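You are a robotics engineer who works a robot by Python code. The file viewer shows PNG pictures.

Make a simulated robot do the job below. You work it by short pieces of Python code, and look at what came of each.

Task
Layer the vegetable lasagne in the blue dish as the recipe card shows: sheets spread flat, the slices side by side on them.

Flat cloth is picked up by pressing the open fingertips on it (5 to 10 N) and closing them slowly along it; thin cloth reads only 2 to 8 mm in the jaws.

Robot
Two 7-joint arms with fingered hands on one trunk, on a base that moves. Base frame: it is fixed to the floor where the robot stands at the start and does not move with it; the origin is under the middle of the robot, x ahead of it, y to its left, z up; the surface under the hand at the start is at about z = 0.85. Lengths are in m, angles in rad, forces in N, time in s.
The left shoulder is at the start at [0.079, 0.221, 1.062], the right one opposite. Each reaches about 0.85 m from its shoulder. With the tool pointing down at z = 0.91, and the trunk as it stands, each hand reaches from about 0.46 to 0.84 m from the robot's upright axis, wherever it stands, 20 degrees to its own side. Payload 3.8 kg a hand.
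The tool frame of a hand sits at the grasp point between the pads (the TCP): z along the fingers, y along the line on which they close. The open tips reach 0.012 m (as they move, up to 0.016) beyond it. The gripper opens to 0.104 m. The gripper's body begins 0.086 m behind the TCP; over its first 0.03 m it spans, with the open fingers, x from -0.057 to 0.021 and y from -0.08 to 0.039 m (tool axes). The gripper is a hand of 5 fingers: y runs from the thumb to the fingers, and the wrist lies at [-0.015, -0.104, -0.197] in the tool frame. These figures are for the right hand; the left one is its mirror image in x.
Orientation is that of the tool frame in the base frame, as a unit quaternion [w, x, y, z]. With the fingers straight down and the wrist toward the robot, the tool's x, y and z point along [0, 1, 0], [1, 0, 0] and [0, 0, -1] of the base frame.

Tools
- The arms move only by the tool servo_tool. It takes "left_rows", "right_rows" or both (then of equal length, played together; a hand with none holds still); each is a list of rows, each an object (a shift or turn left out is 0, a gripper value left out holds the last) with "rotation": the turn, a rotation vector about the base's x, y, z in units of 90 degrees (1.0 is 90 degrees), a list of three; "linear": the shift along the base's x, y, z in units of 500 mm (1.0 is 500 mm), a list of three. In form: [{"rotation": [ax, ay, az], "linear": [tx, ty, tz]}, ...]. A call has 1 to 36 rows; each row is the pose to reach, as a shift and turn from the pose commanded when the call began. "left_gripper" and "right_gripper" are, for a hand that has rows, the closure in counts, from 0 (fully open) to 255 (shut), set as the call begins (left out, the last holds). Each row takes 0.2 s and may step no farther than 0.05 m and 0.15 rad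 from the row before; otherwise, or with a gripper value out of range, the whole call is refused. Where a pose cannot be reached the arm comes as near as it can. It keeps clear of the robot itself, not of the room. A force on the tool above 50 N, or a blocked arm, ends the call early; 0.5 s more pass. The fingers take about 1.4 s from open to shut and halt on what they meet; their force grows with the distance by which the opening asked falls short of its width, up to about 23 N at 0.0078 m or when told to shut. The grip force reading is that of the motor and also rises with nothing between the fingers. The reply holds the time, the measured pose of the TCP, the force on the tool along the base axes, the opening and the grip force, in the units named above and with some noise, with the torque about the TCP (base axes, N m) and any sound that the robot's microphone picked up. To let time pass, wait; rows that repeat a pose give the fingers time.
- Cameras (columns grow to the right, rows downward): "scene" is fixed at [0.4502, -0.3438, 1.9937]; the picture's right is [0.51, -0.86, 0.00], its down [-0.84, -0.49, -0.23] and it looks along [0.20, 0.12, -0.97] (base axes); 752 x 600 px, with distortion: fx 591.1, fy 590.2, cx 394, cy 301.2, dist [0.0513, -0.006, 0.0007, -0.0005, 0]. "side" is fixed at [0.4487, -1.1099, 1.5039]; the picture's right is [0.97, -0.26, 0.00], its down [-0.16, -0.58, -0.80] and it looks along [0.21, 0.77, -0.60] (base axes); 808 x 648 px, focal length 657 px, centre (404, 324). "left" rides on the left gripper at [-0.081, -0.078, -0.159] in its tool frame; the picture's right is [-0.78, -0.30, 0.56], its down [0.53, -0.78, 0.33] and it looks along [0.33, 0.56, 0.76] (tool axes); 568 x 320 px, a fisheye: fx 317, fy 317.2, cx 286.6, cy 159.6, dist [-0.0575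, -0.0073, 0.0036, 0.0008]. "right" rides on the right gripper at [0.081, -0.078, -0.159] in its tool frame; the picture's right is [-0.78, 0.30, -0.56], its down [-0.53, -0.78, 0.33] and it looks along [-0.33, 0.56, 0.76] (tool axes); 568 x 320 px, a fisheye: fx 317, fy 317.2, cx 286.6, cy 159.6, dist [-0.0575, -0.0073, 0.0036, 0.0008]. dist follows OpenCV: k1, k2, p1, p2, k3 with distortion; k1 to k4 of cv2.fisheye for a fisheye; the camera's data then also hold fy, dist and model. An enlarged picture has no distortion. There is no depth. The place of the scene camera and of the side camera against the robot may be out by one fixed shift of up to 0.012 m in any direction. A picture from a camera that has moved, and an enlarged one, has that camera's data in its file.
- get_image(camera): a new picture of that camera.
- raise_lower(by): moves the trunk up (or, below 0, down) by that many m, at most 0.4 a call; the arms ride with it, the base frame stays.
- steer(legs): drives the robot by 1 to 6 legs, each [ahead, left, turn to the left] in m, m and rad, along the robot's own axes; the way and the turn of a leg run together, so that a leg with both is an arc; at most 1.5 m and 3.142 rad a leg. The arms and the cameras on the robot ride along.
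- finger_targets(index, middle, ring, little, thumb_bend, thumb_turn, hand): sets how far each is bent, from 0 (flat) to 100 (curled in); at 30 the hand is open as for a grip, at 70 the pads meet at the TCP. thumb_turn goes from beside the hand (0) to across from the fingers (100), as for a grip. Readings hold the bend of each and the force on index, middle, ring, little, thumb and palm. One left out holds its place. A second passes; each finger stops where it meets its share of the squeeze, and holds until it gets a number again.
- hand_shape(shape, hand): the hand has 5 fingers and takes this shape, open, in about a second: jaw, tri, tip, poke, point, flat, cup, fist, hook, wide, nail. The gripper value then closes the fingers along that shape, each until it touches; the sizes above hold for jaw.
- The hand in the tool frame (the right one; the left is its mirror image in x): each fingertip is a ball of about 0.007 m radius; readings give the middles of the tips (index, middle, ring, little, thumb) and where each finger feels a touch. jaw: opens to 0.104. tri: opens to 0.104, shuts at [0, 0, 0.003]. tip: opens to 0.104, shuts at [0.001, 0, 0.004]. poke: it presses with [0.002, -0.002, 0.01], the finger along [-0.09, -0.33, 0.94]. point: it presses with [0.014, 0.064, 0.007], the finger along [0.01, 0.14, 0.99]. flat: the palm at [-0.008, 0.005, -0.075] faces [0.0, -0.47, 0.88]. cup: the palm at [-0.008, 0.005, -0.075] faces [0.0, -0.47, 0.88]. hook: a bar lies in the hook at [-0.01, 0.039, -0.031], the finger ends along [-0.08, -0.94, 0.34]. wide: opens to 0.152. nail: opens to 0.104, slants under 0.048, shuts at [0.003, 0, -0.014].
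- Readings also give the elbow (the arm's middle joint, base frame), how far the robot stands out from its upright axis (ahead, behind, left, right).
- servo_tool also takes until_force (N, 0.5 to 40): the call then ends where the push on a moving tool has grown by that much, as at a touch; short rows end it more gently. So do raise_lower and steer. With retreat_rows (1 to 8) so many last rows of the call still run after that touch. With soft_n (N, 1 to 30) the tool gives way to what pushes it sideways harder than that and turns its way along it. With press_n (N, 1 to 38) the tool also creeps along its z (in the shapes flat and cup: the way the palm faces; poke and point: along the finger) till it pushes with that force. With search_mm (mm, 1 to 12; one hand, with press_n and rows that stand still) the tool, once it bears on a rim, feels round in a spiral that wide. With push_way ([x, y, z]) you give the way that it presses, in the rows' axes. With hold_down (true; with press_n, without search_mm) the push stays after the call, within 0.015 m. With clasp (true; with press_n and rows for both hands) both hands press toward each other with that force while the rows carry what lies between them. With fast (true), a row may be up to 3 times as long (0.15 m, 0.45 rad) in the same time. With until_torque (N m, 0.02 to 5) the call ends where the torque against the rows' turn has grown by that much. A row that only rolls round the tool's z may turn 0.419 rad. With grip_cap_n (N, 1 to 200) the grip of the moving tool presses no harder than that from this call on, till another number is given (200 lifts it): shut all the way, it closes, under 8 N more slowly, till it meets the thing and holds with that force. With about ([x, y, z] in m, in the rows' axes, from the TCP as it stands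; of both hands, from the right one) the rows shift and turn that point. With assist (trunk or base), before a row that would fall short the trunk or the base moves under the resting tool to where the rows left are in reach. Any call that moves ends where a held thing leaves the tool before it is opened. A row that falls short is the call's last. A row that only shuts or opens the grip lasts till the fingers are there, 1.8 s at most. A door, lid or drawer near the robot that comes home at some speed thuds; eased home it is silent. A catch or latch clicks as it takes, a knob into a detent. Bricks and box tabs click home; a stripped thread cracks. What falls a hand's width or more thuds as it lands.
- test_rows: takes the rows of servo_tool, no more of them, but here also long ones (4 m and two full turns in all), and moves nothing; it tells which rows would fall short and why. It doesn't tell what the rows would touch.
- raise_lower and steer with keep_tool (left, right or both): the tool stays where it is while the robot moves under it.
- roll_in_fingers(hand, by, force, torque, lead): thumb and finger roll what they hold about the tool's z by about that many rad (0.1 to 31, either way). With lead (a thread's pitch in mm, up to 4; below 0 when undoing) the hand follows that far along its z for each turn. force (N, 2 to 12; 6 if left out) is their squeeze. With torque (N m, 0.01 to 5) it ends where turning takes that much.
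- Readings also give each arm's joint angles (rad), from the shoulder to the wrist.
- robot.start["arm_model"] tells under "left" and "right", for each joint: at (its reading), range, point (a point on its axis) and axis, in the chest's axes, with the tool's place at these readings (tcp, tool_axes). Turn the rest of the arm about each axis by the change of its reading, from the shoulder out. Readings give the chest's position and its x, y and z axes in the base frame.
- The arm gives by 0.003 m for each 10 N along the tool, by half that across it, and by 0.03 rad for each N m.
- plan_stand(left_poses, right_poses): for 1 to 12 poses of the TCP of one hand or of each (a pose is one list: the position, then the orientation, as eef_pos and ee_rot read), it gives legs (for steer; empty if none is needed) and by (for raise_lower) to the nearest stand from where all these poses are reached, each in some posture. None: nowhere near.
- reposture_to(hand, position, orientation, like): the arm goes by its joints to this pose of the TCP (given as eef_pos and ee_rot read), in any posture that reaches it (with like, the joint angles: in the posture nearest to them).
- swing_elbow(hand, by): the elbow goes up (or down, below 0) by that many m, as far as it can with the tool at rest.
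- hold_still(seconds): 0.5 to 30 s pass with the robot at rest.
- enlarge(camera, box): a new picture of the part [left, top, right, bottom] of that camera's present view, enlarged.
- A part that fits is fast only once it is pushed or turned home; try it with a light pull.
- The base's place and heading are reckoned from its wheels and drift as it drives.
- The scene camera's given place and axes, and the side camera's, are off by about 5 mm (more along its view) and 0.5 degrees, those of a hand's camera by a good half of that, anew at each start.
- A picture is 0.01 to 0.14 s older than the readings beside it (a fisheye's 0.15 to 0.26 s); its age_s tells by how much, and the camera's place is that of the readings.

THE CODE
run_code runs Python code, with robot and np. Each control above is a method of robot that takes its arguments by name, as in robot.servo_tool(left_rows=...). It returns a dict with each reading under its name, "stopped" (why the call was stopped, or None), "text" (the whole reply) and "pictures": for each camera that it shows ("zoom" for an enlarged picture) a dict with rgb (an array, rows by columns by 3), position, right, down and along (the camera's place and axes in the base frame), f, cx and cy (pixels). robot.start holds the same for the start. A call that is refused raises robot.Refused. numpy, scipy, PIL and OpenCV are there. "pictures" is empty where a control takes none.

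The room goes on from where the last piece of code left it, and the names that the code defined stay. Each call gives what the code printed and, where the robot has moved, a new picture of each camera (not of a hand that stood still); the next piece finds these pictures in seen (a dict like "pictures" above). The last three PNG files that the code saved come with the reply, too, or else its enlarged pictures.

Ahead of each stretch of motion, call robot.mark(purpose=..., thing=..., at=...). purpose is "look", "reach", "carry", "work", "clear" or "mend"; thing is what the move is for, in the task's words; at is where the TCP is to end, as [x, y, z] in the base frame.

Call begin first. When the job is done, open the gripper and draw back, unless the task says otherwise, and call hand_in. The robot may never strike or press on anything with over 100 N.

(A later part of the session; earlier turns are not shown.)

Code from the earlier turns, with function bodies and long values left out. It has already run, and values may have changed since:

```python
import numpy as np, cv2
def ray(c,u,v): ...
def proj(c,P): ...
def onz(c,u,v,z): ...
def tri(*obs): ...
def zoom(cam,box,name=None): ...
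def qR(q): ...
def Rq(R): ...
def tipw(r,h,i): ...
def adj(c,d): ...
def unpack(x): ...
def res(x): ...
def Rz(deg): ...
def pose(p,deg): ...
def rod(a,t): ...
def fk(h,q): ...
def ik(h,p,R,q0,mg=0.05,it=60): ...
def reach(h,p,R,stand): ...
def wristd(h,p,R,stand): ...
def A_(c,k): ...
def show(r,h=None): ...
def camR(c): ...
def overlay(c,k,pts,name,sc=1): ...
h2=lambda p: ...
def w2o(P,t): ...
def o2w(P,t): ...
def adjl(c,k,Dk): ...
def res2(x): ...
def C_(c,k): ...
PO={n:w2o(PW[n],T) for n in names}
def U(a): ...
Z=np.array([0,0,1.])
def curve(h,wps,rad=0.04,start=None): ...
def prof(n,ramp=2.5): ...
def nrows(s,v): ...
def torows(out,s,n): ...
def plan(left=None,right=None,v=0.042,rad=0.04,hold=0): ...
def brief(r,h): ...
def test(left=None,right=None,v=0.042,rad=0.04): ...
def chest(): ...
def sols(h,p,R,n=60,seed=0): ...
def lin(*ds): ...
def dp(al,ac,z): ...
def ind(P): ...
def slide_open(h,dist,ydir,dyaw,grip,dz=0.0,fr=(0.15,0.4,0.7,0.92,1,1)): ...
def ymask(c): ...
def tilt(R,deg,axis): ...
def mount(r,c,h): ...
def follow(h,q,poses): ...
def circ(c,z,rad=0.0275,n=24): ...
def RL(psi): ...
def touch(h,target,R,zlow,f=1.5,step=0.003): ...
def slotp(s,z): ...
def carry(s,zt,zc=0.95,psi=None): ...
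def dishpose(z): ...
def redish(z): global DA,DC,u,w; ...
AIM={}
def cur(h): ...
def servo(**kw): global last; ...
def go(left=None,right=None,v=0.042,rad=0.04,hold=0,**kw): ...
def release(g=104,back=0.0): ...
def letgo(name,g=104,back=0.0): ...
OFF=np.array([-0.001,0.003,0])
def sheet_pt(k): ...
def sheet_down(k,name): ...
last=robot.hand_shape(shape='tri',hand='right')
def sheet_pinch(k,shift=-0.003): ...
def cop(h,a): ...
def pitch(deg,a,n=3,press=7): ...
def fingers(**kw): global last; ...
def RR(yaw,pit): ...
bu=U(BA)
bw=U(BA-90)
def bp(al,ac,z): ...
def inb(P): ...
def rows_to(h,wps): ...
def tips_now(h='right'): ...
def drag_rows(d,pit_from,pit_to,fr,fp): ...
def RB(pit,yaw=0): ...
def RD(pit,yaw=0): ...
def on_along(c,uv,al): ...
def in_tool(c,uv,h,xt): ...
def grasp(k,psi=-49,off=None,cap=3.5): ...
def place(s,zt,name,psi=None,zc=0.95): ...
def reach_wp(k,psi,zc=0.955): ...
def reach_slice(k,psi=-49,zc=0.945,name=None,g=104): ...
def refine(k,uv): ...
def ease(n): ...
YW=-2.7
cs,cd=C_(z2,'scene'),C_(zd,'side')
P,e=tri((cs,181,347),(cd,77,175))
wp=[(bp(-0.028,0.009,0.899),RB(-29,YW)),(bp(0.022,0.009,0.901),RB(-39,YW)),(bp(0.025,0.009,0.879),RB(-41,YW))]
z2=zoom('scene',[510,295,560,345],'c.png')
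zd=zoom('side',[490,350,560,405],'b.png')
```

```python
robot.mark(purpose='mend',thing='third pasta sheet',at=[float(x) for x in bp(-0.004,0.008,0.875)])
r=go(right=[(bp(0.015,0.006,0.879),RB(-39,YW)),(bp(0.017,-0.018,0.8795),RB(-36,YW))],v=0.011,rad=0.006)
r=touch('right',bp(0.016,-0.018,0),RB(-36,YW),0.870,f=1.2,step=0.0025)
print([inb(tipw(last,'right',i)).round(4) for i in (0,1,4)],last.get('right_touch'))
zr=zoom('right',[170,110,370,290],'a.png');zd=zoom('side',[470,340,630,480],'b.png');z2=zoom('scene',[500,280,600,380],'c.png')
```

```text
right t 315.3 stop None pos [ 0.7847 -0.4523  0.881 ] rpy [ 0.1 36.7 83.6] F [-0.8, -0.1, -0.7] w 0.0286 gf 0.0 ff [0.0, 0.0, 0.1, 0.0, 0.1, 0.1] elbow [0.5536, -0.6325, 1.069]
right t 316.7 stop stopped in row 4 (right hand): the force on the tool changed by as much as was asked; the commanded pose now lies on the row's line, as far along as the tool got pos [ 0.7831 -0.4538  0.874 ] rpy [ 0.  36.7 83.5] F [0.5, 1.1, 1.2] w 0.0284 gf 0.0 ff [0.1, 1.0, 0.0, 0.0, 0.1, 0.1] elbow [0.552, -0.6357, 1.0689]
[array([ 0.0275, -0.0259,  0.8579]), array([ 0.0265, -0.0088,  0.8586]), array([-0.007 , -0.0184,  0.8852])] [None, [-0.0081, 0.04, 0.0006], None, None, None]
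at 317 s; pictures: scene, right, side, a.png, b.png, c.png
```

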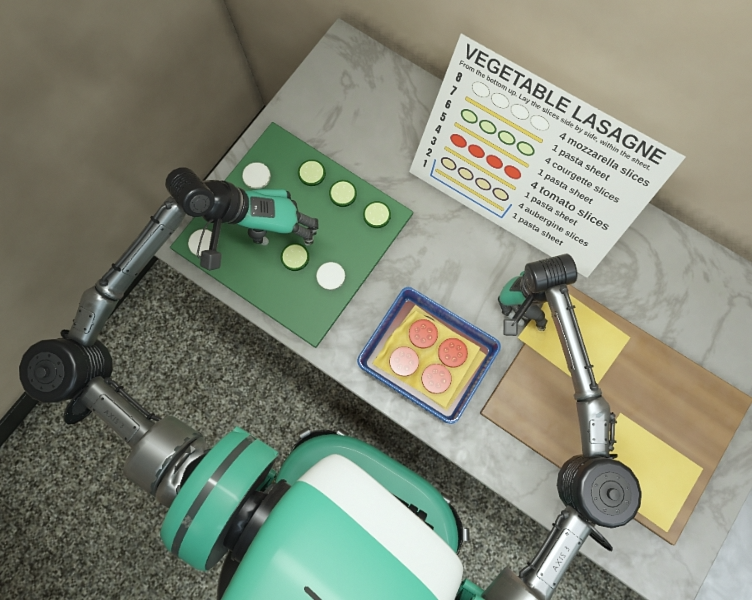

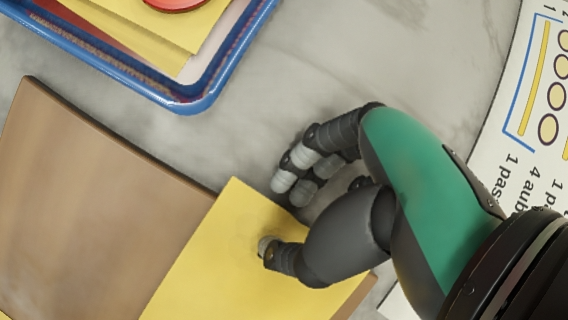

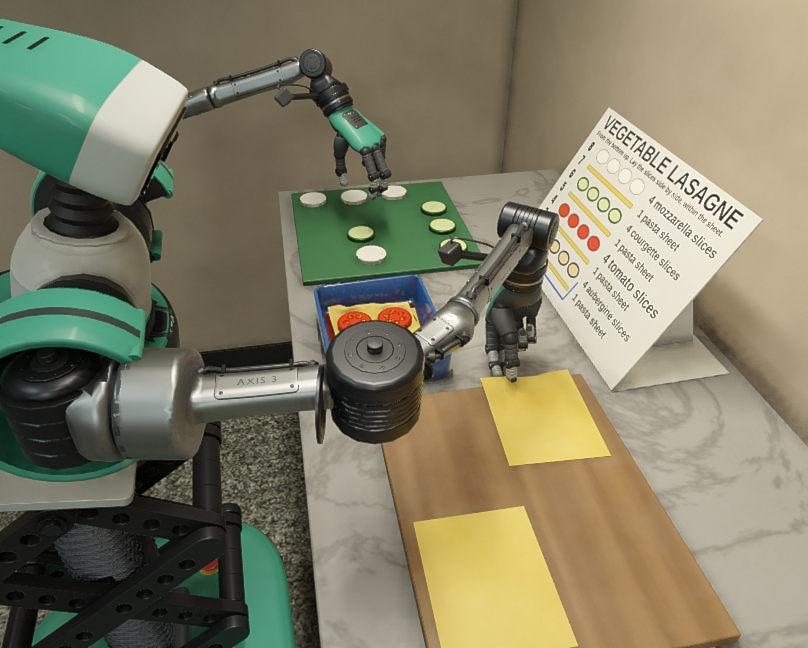

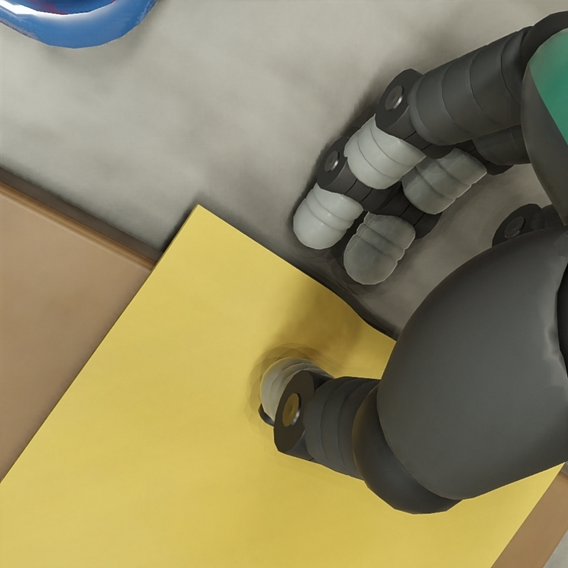

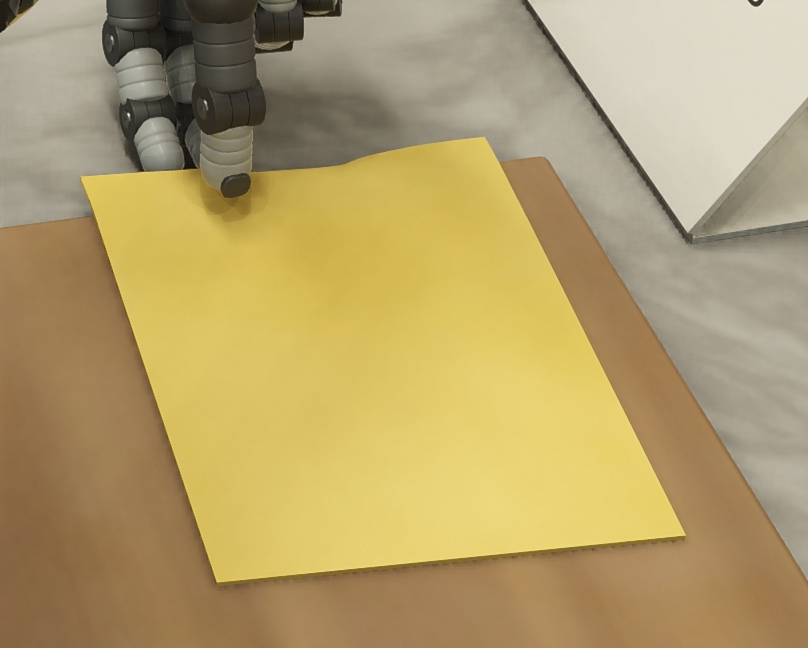

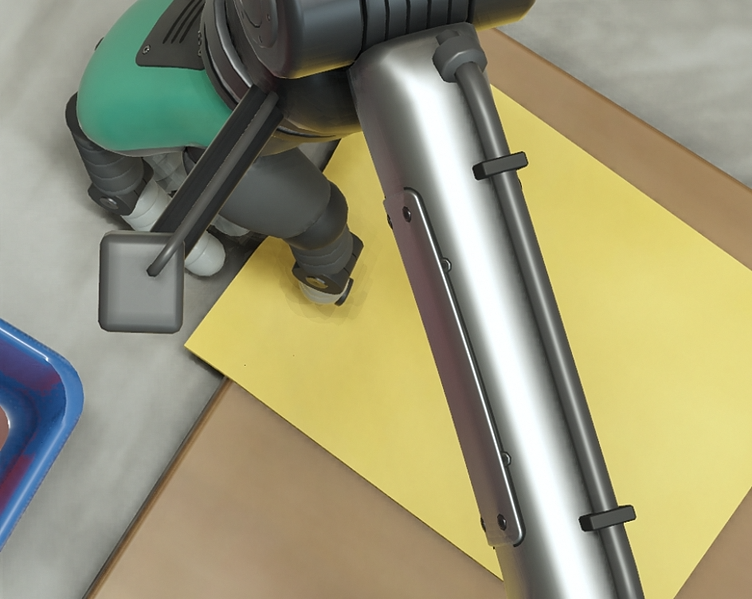

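```python
AIM.pop('right',None)
p=inb(cur('right')[0]);print(p)
pts=[(0.0145,-0.024),(0.011,-0.032),(0.005,-0.037),(0.0,-0.036),(-0.003,-0.03),(-0.004,-0.02),(-0.004,-0.009),(-0.004,0.001),(-0.004,0.007),(-0.004,0.008)]
r=servo(right_rows=lin(*[bu*(a-p[0])+bw*(b-p[1]) for a,b in pts]),press_n=1.5,push_way=[0,0,-1])
print([inb(tipw(last,'right',i)).round(4) for i in (0,1,4)],last.get('right_touch'))
zr=zoom('right',[170,110,370,290],'a.png');zd=zoom('side',[470,340,630,480],'b.png');z2=zoom('scene',[500,280,600,380],'c.png')
```

```text
[ 0.0128 -0.0178  0.874 ]
right t 319.1 stop None pos [ 0.8093 -0.4722  0.8732] rpy [ 0.  36.5 83.5] F [-1.0, 0.0, 0.6] w 0.0286 gf 0.1 ff [0.0, 1.4, 0.0, 0.1, 0.1, 0.0] elbow [0.5546, -0.6228, 1.0664]
[array([0.0108, 0.0015, 0.8572]), array([0.0095, 0.0191, 0.858 ]), array([-0.0237,  0.0089,  0.8843])] [None, [-0.009, 0.0395, -0.0004], None, None, None]
at 319 s; pictures: scene, right, side, a.png, b.png, c.png
```

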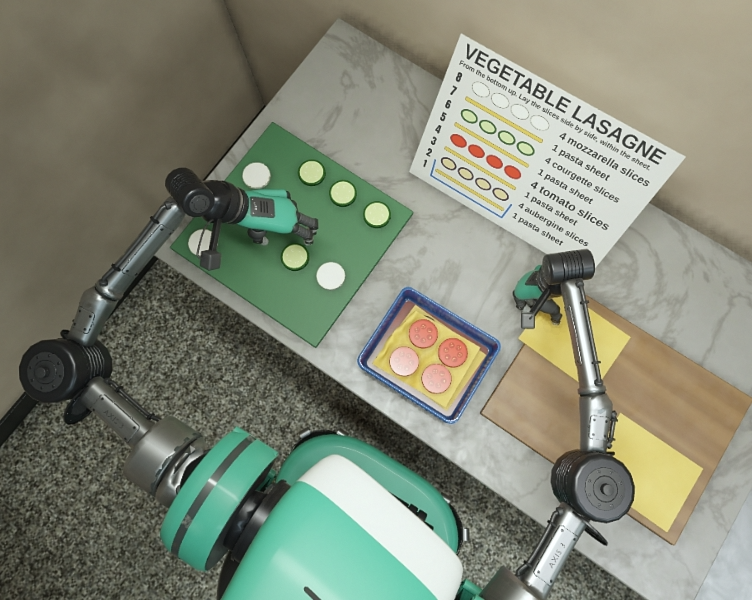

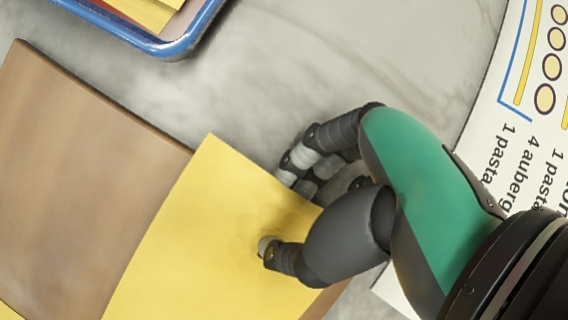

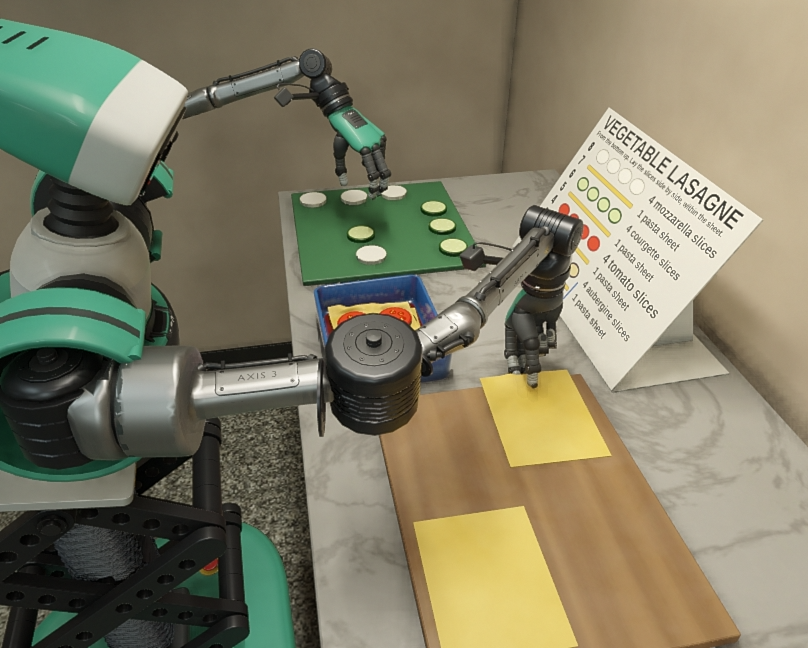

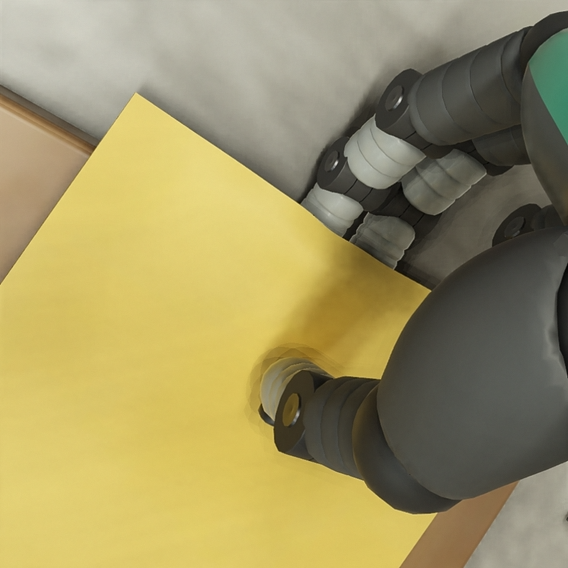

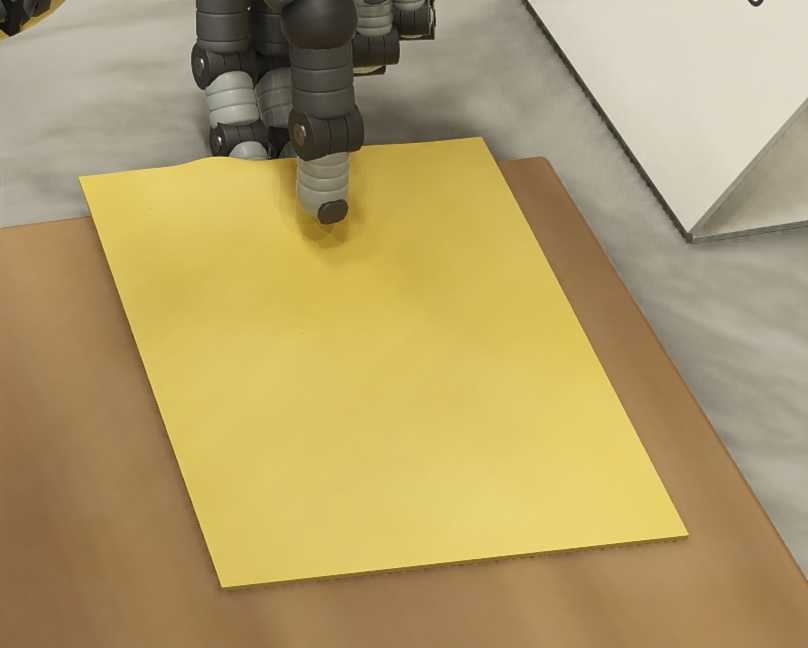

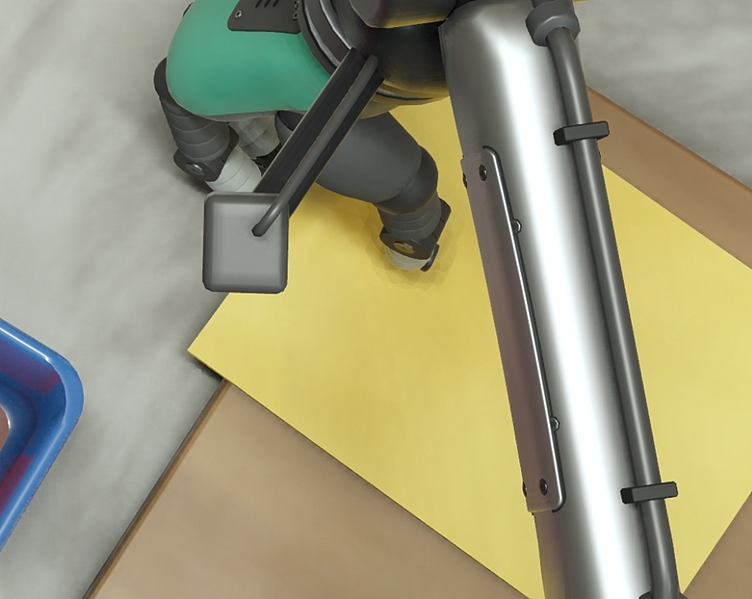

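```python
robot.mark(purpose='reach',thing='third pasta sheet',at=[float(x) for x in bp(0.004,0.008,0.885)])
def edge_pinch():
    r=servo(right_rows=lin(bu*0.0005+Z*0.005,bu*0.001+Z*0.0105))
    r=servo(right_rows=lin(bu*0.002,bu*0.005+Z*0.0005,bu*0.007+Z*0.001,bu*0.007+Z*0.0015,bu*0.007+Z*0.002),right_gripper=255,grip_cap_n=20)
    print(r['right_fingertips'],[inb(tipw(last,'right',i)).round(4) for i in (0,1,4)])
edge_pinch()
```

```text
right t 319.9 stop None pos [ 0.8071 -0.4705  0.8829] rpy [-0.1 36.6 83.6] F [0.9, -0.8, 0.7] w 0.0282 gf 0.1 ff [0.1, 0.0, 0.0, 0.0, 0.0, 0.1] elbow [0.5554, -0.6213, 1.0717]
right t 321.4 stop None pos [ 0.8094 -0.4653  0.8857] rpy [-0.1 36.6 83.6] F [0.8, 1.9, -0.1] w 0.0001 gf 2.7 ff [0.0, 0.0, 0.0, 0.0, 0.1, 0.0] elbow [0.5535, -0.6146, 1.0731]
[[0.0087, 0.004, 0.006], [-0.008, 0.0037, 0.0063], [-0.025, -0.0073, -0.0561], [-0.0356, -0.0084, -0.0625], [0.0004, -0.0089, 0.0042]] [array([0.0031, 0.0005, 0.8785]), array([0.0019, 0.0172, 0.8784]), array([-0.0065,  0.0084,  0.8876])]
at 321 s; pictures: scene, right, side
```

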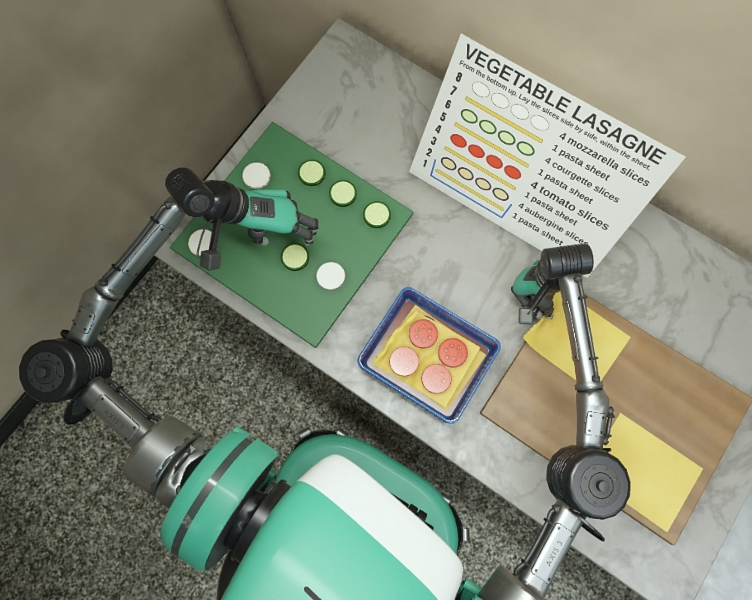

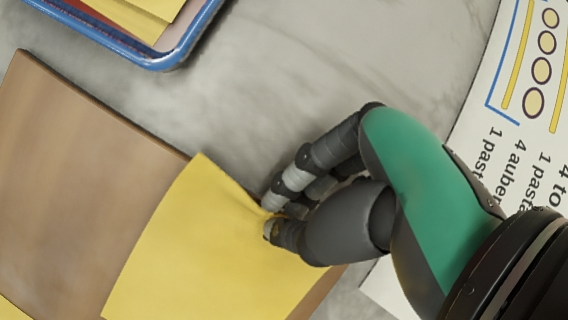

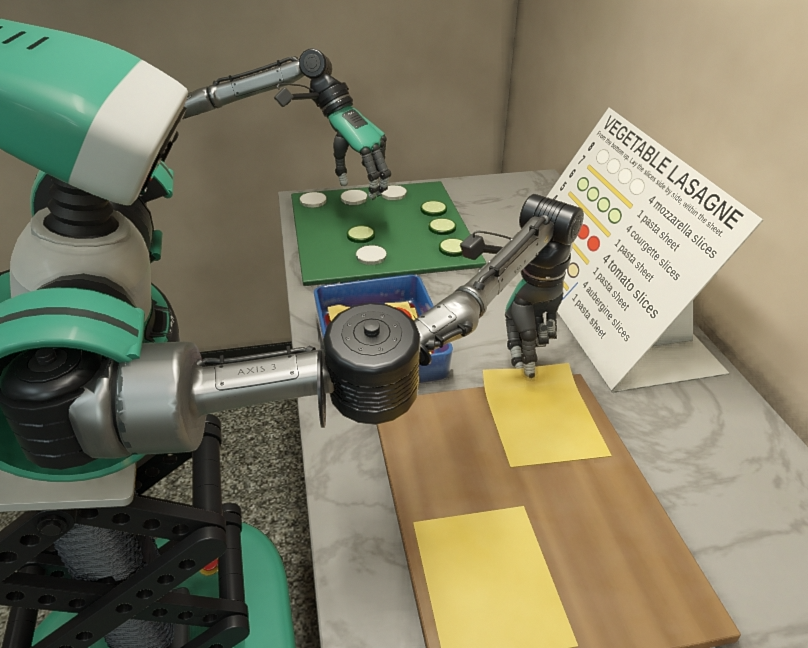

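```python
zr=zoom('right',[170,110,370,290],'a.png');zd=zoom('side',[470,330,620,450],'b.png')
```

```text
at 322 s; pictures: a.png, b.png
```

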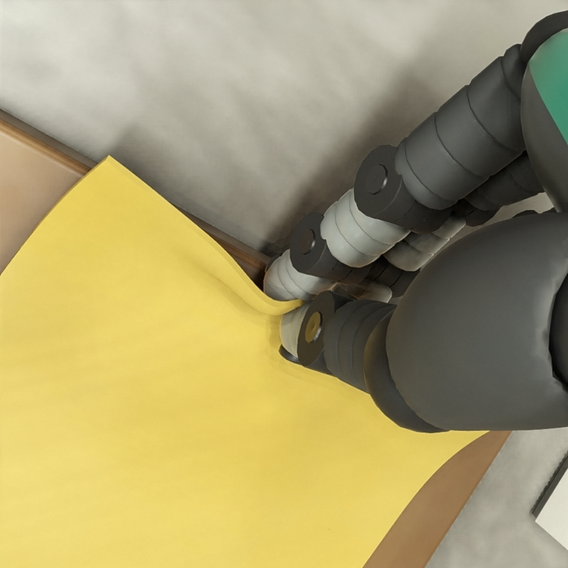

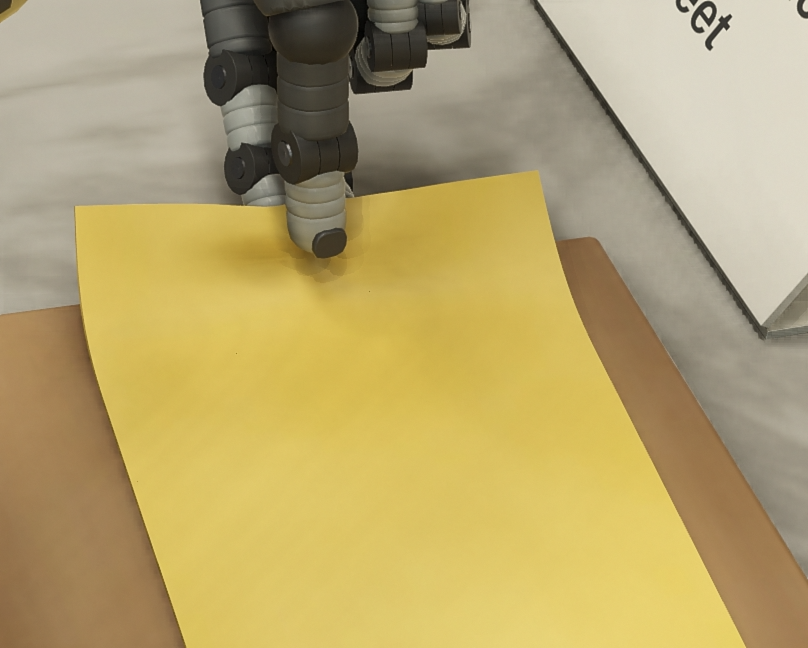

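```python
AIM.pop('right',None)
robot.mark(purpose='carry',thing='third pasta sheet',at=[float(x) for x in dp(0.064,0.0,0.914)])
def to_dish(ac0=0.008,yw=YW):
    wp=[(bp(-0.002,ac0,0.91),RB(-34,yw)),(bp(-0.025,ac0,0.965),RB(-26,yw)),(bp(-0.04,ac0-0.005,1.04),RB(-24,yw)),(dp(-0.16,0.11,1.062),RD(-24,-3)),(dp(-0.145,0.025,1.058),RD(-25,-1)),(dp(-0.135,0.0,1.038),RD(-25,-0.5))]
    return go(right=wp,v=0.028,rad=0.04)
r=to_dish()
```

```text
right t 325.6 stop None pos [ 0.6218 -0.4511  1.04  ] rpy [ 0.2 25.  87.8] F [0.2, -0.2, 0.3] w 0.0001 gf 19.8 ff [0.0, 0.0, 0.0, 0.1, 0.1, 0.0] elbow [0.5089, -0.7345, 1.1245]
at 326 s; pictures: scene, right, side
```

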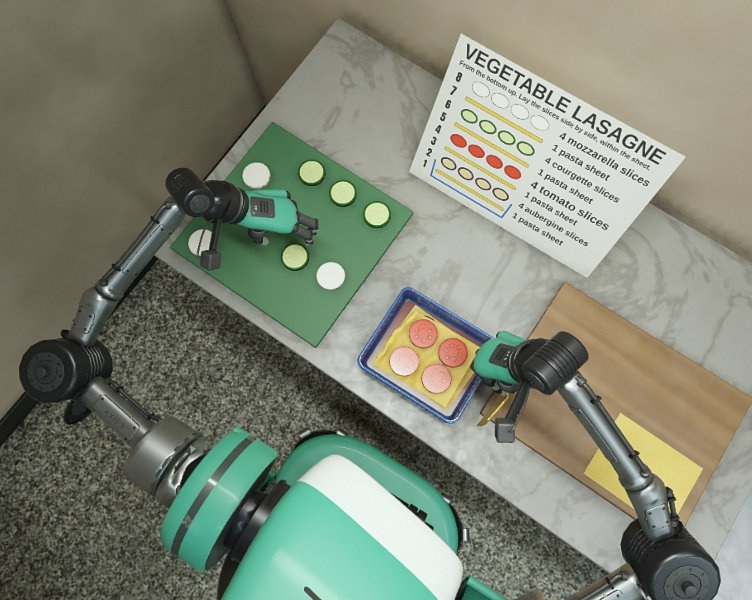

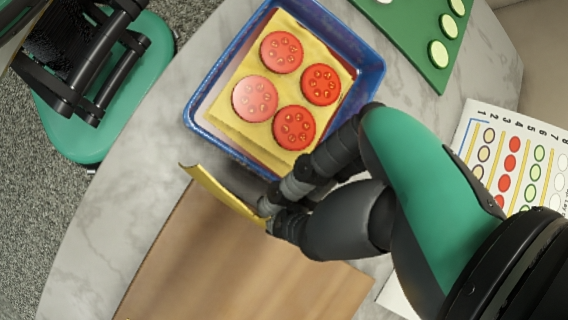

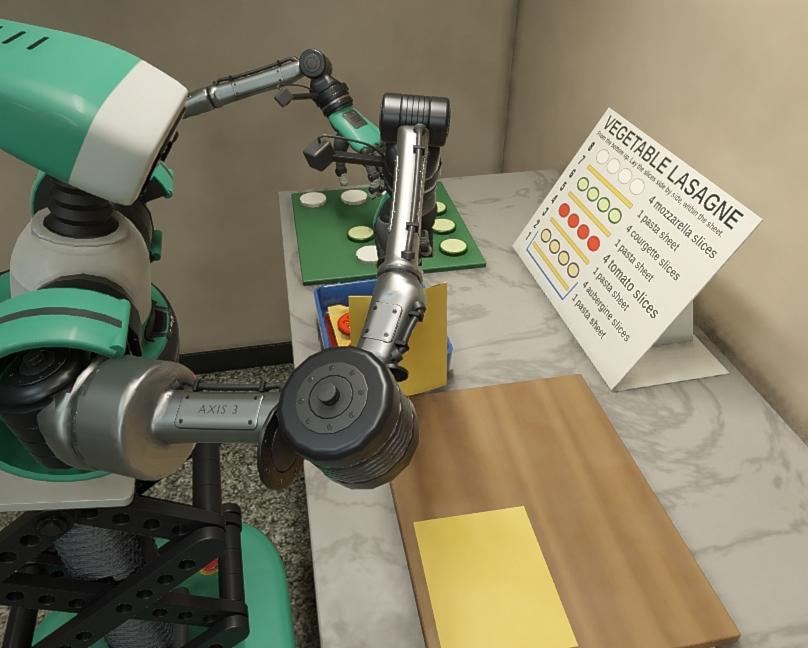

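```python
zd=zoom('side',[290,250,500,460],'b.png');zr=zoom('right',[110,100,390,320],'c.png');z2=zoom('scene',[440,320,560,440],'a.png')
```

```text
at 330 s; pictures: b.png, c.png, a.png
```

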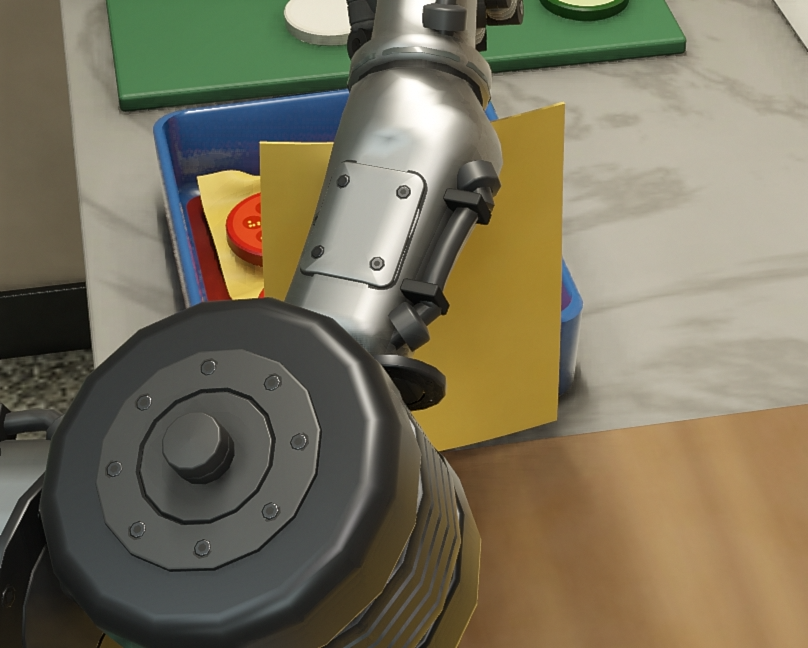

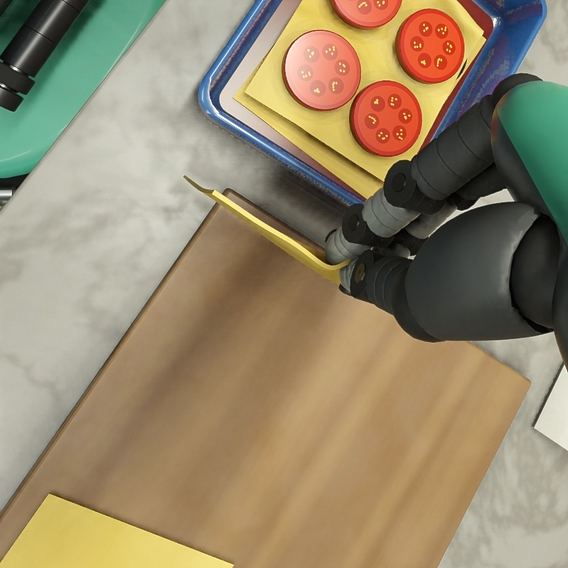

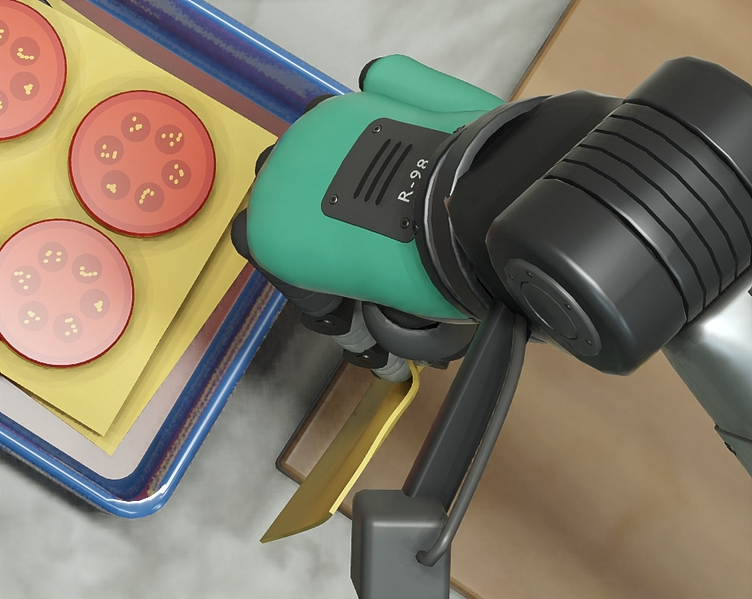

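```python
cs,cd,cr=C_(z2,'scene'),C_(zd,'side'),C_(zr,'right')
for n,o in dict(nt=[(cs,331,513),(cd,260,142),(cr,214,190)],nb=[(cs,261,542),(cr,184,176)]).items():
    P,e=tri(*o);print(n,ind(P).round(4),e)
for al in (-0.125,-0.135,-0.145): print(on_along(cd,(565,103),al),on_along(cd,(557,420),al),on_along(cd,(443,449),al))
print(ind(np.array(last['right_eef_pos'])),last['right_fingertips'])
```

```text
nt [-0.1393 -0.0653  1.0496] [0.0005, 0.0009, 0.0008]
nb [-0.1419 -0.0695  0.8911] [0.0003, 0.0003]
[-0.125   0.0648  1.0394] [-0.125   0.0685  0.8626] [-0.125   0.014   0.8559]
[-0.135   0.0615  1.0463] [-0.135   0.0652  0.8722] [-0.135   0.0115  0.8656]
[-0.145   0.0583  1.0531] [-0.145   0.0619  0.8817] [-0.145   0.0091  0.8752]
[-0.1328 -0.0016  1.04  ] [[0.0106, 0.0011, 0.0043], [-0.0076, 0.0026, 0.0044], [-0.0249, -0.0041, -0.0645], [-0.0371, -0.0066, -0.0699], [0.0002, -0.0058, 0.0031]]
at 330 s; pictures: none, as the robot has not moved
```

```python
wp=[(dp(-0.13,0.001,1.026),RD(-25,-0.3)),(dp(-0.08,0.001,0.993),RD(-28,0)),(dp(-0.02,0.001,0.962),RD(-32,0)),(dp(0.03,0.001,0.936),RD(-34,0)),(dp(0.061,0.001,0.917),RD(-33,0))]
r=go(right=wp,v=0.018,rad=0.02)
```

```text
right t 333.5 stop None pos [ 0.6272 -0.2552  0.9172] rpy [-0.1 32.8 88.4] F [-0.1, -0.2, -0.3] w 0.0001 gf 20.0 ff [0.1, 0.1, 0.0, 0.1, 0.0, 0.0] elbow [0.5496, -0.5516, 1.1044]
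at 334 s; pictures: scene, right, side
```

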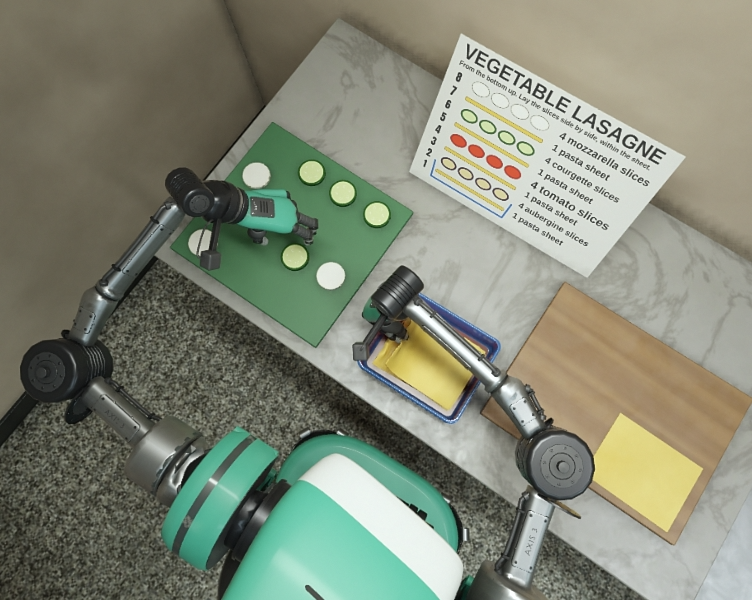

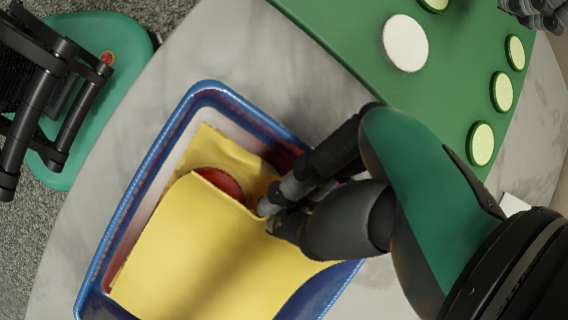

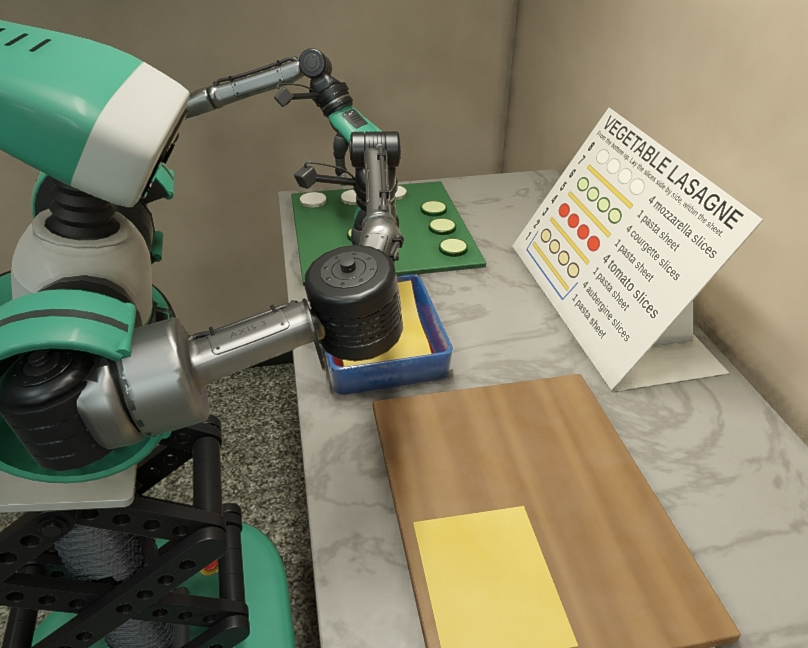

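```python
zs=zoom('scene',[340,270,520,440],'b.png');zr=zoom('right',[70,90,400,320],'c.png')
```

```text
at 334 s; pictures: b.png, c.png
```

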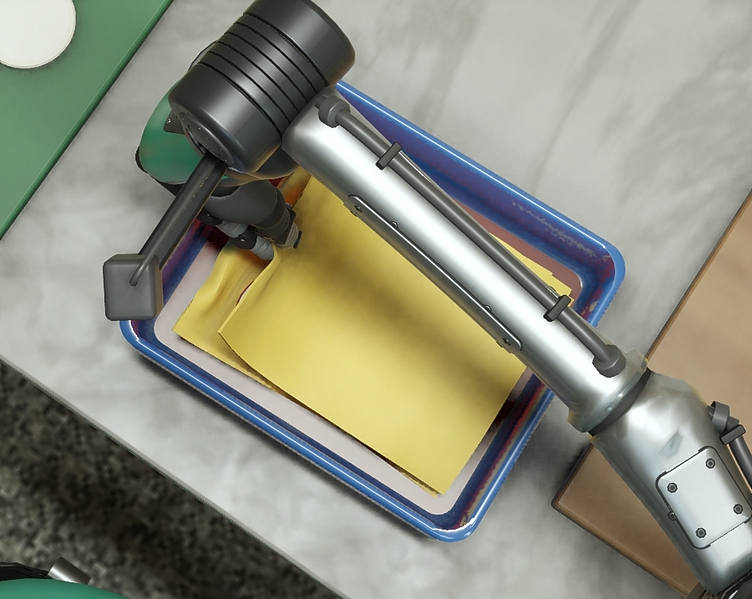

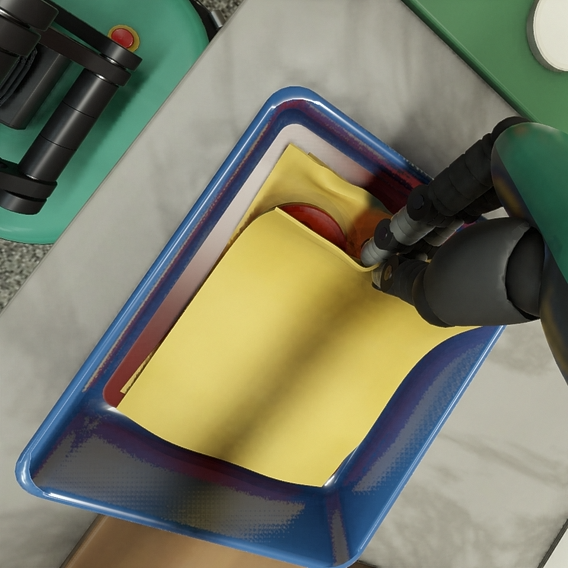

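```python
cs,cr=C_(zs,'scene'),C_(zr,'right')
P,e=tri((cs,445,495),(cr,116,406));print(ind(P).round(4),e);far=ind(onz(cr,323,486,P[2]));print(far.round(4),ind(onz(cr,220,460,P[2]+0.003)).round(4))
fe=(ind(P)[0]+far[0])/2;print('free edge',fe)
sh=float(np.clip(-0.084-fe,0,0.005));print(sh)
def sheet_release(name,al,z,ac=0.001,yw=0):
    robot.mark(purpose='clear',thing=name,at=[float(x) for x in dp(0.088,ac,z+0.028)])
    a0=AIM['right'];r=fingers(index=68,middle=68,thumb_bend=52);AIM['right']=a0
    return go(right=[(dp(al+0.016,ac,z+0.008),RD(-33,yw)),(dp(al+0.022,ac,z+0.028),RD(-26,yw))],v=0.012,rad=0.008)
if sh>0.002: r=go(right=[(dp(0.061+sh,0.001,0.917),RD(-33,0))],v=0.004)
else: sh=0
r=sheet_release('third pasta sheet',0.061+sh,0.917)
```

```text
[-0.0852 -0.0663  0.8638] [0.0006, 0.0006]
[-0.0898  0.0693  0.8638] [-0.0927 -0.0013  0.8668]
free edge -0.0875416038338453
0.0035416038338452888
right t 334.6 stop None pos [ 0.6265 -0.2512  0.9179] rpy [ 0.  32.8 88.5] F [0.3, 0.2, -0.2] w 0.0001 gf 19.8 ff [0.0, 0.0, 0.0, 0.0, 0.0, 0.1] elbow [0.5507, -0.5486, 1.1048]
right t 335.9 stop None pos [ 0.6267 -0.2514  0.9177] rpy [ 0.  32.8 88.5] F [-0.2, -0.6, -0.3] w 0.0265 gf 0.2 ff [0.0, 0.1, 0.0, 0.0, 0.0, 0.1] elbow [0.5507, -0.5486, 1.1048]
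[[0.0061, 0.0102, 0.0044], [-0.0108, 0.0086, 0.0044], [-0.0249, -0.0041, -0.0645], [-0.0371, -0.0066, -0.0699], [-0.0053, -0.0307, 0.0017]] [-0.04, 0.0, -0.02] [68.0, 68.0, 100.0, 100.0, 58.0, 100.0]
right t 337.8 stop None pos [ 0.6291 -0.2297  0.9457] rpy [ 0.2 25.7 88.6] F [0.3, -0.1, -0.2] w 0.0267 gf 0.1 ff [0.0, 0.1, 0.1, 0.0, 0.0, 0.0] elbow [0.5445, -0.5488, 1.1266]
at 338 s; pictures: scene, right, side
```

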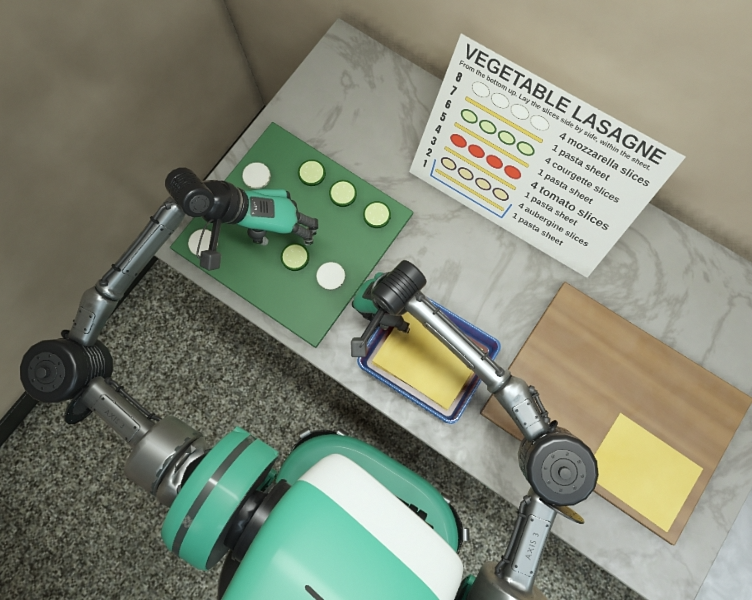

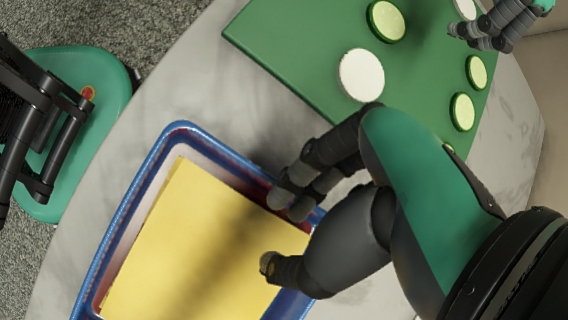

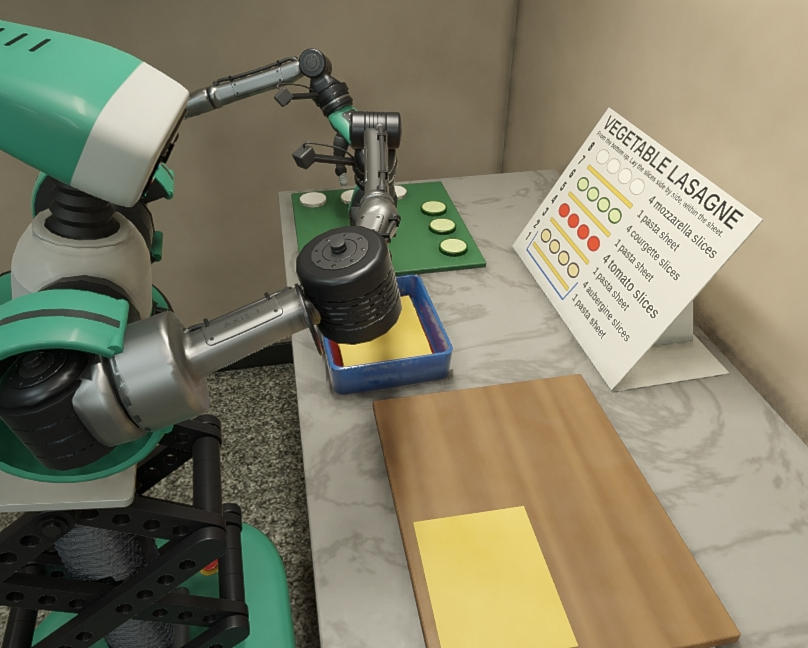

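```python
t=PO['C3']+OFF
robot.mark(purpose='reach',thing='courgette slice',at=[float(t[0]),float(t[1]),0.874])
wr=[(dp(0.065,0.003,0.985),RD(-20,0)),(dp(-0.12,0.01,0.99),RD(-12,-2)),(bp(-0.22,-0.1365,0.955),RB(-10,-1.3)),(bp(-0.2525,-0.1365,0.915),RB(-10,-1.3))]
wl=[(np.r_[t[:2],0.935],RL(-53)),(np.r_[t[:2],0.886],RL(-53))]
test(right=wr)
r=go(left=wl,right=wr,v=0.042,rad=0.04,right_gripper=188)
zs=zoom('scene',[340,270,520,440],'b.png');zd=zoom('side',[300,260,470,400],'a.png');zl=zoom('left',[200,100,380,310],'c.png')
redish(zs)
```

```text
every row is in reach
right fingertips at the last pose, as now bent (base frame): [[0.641, -0.701, 0.91], [0.658, -0.703, 0.91], [0.672, -0.706, 0.98], [0.684, -0.707, 0.986], [0.649, -0.741, 0.919]]
left t 341.3 stop None pos [0.6631 0.0127 0.8885] rpy [  0.3  -0.6 -53.4] F [0.1, -0.2, 0.4] w 0.0613 gf 0.0 ff [0.1, 0.0, 0.0, 0.0, 0.1, 0.1] elbow [0.2849, 0.1446, 1.0771]
right t 341.3 stop None pos [ 0.6471 -0.7097  0.915 ] rpy [ 0.   9.8 85.1] F [0.2, -0.1, -0.2] w 0.0259 gf 0.0 ff [0.1, 0.0, 0.1, 0.1, 0.0, 0.0] elbow [0.3481, -0.8745, 1.0657]
dish [ 0.6266 -0.3184  0.    ] 88.6 (214.0098419189453, 179.51364135742188)
at 341 s; pictures: scene, right, left, side, b.png, a.png, c.png
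```

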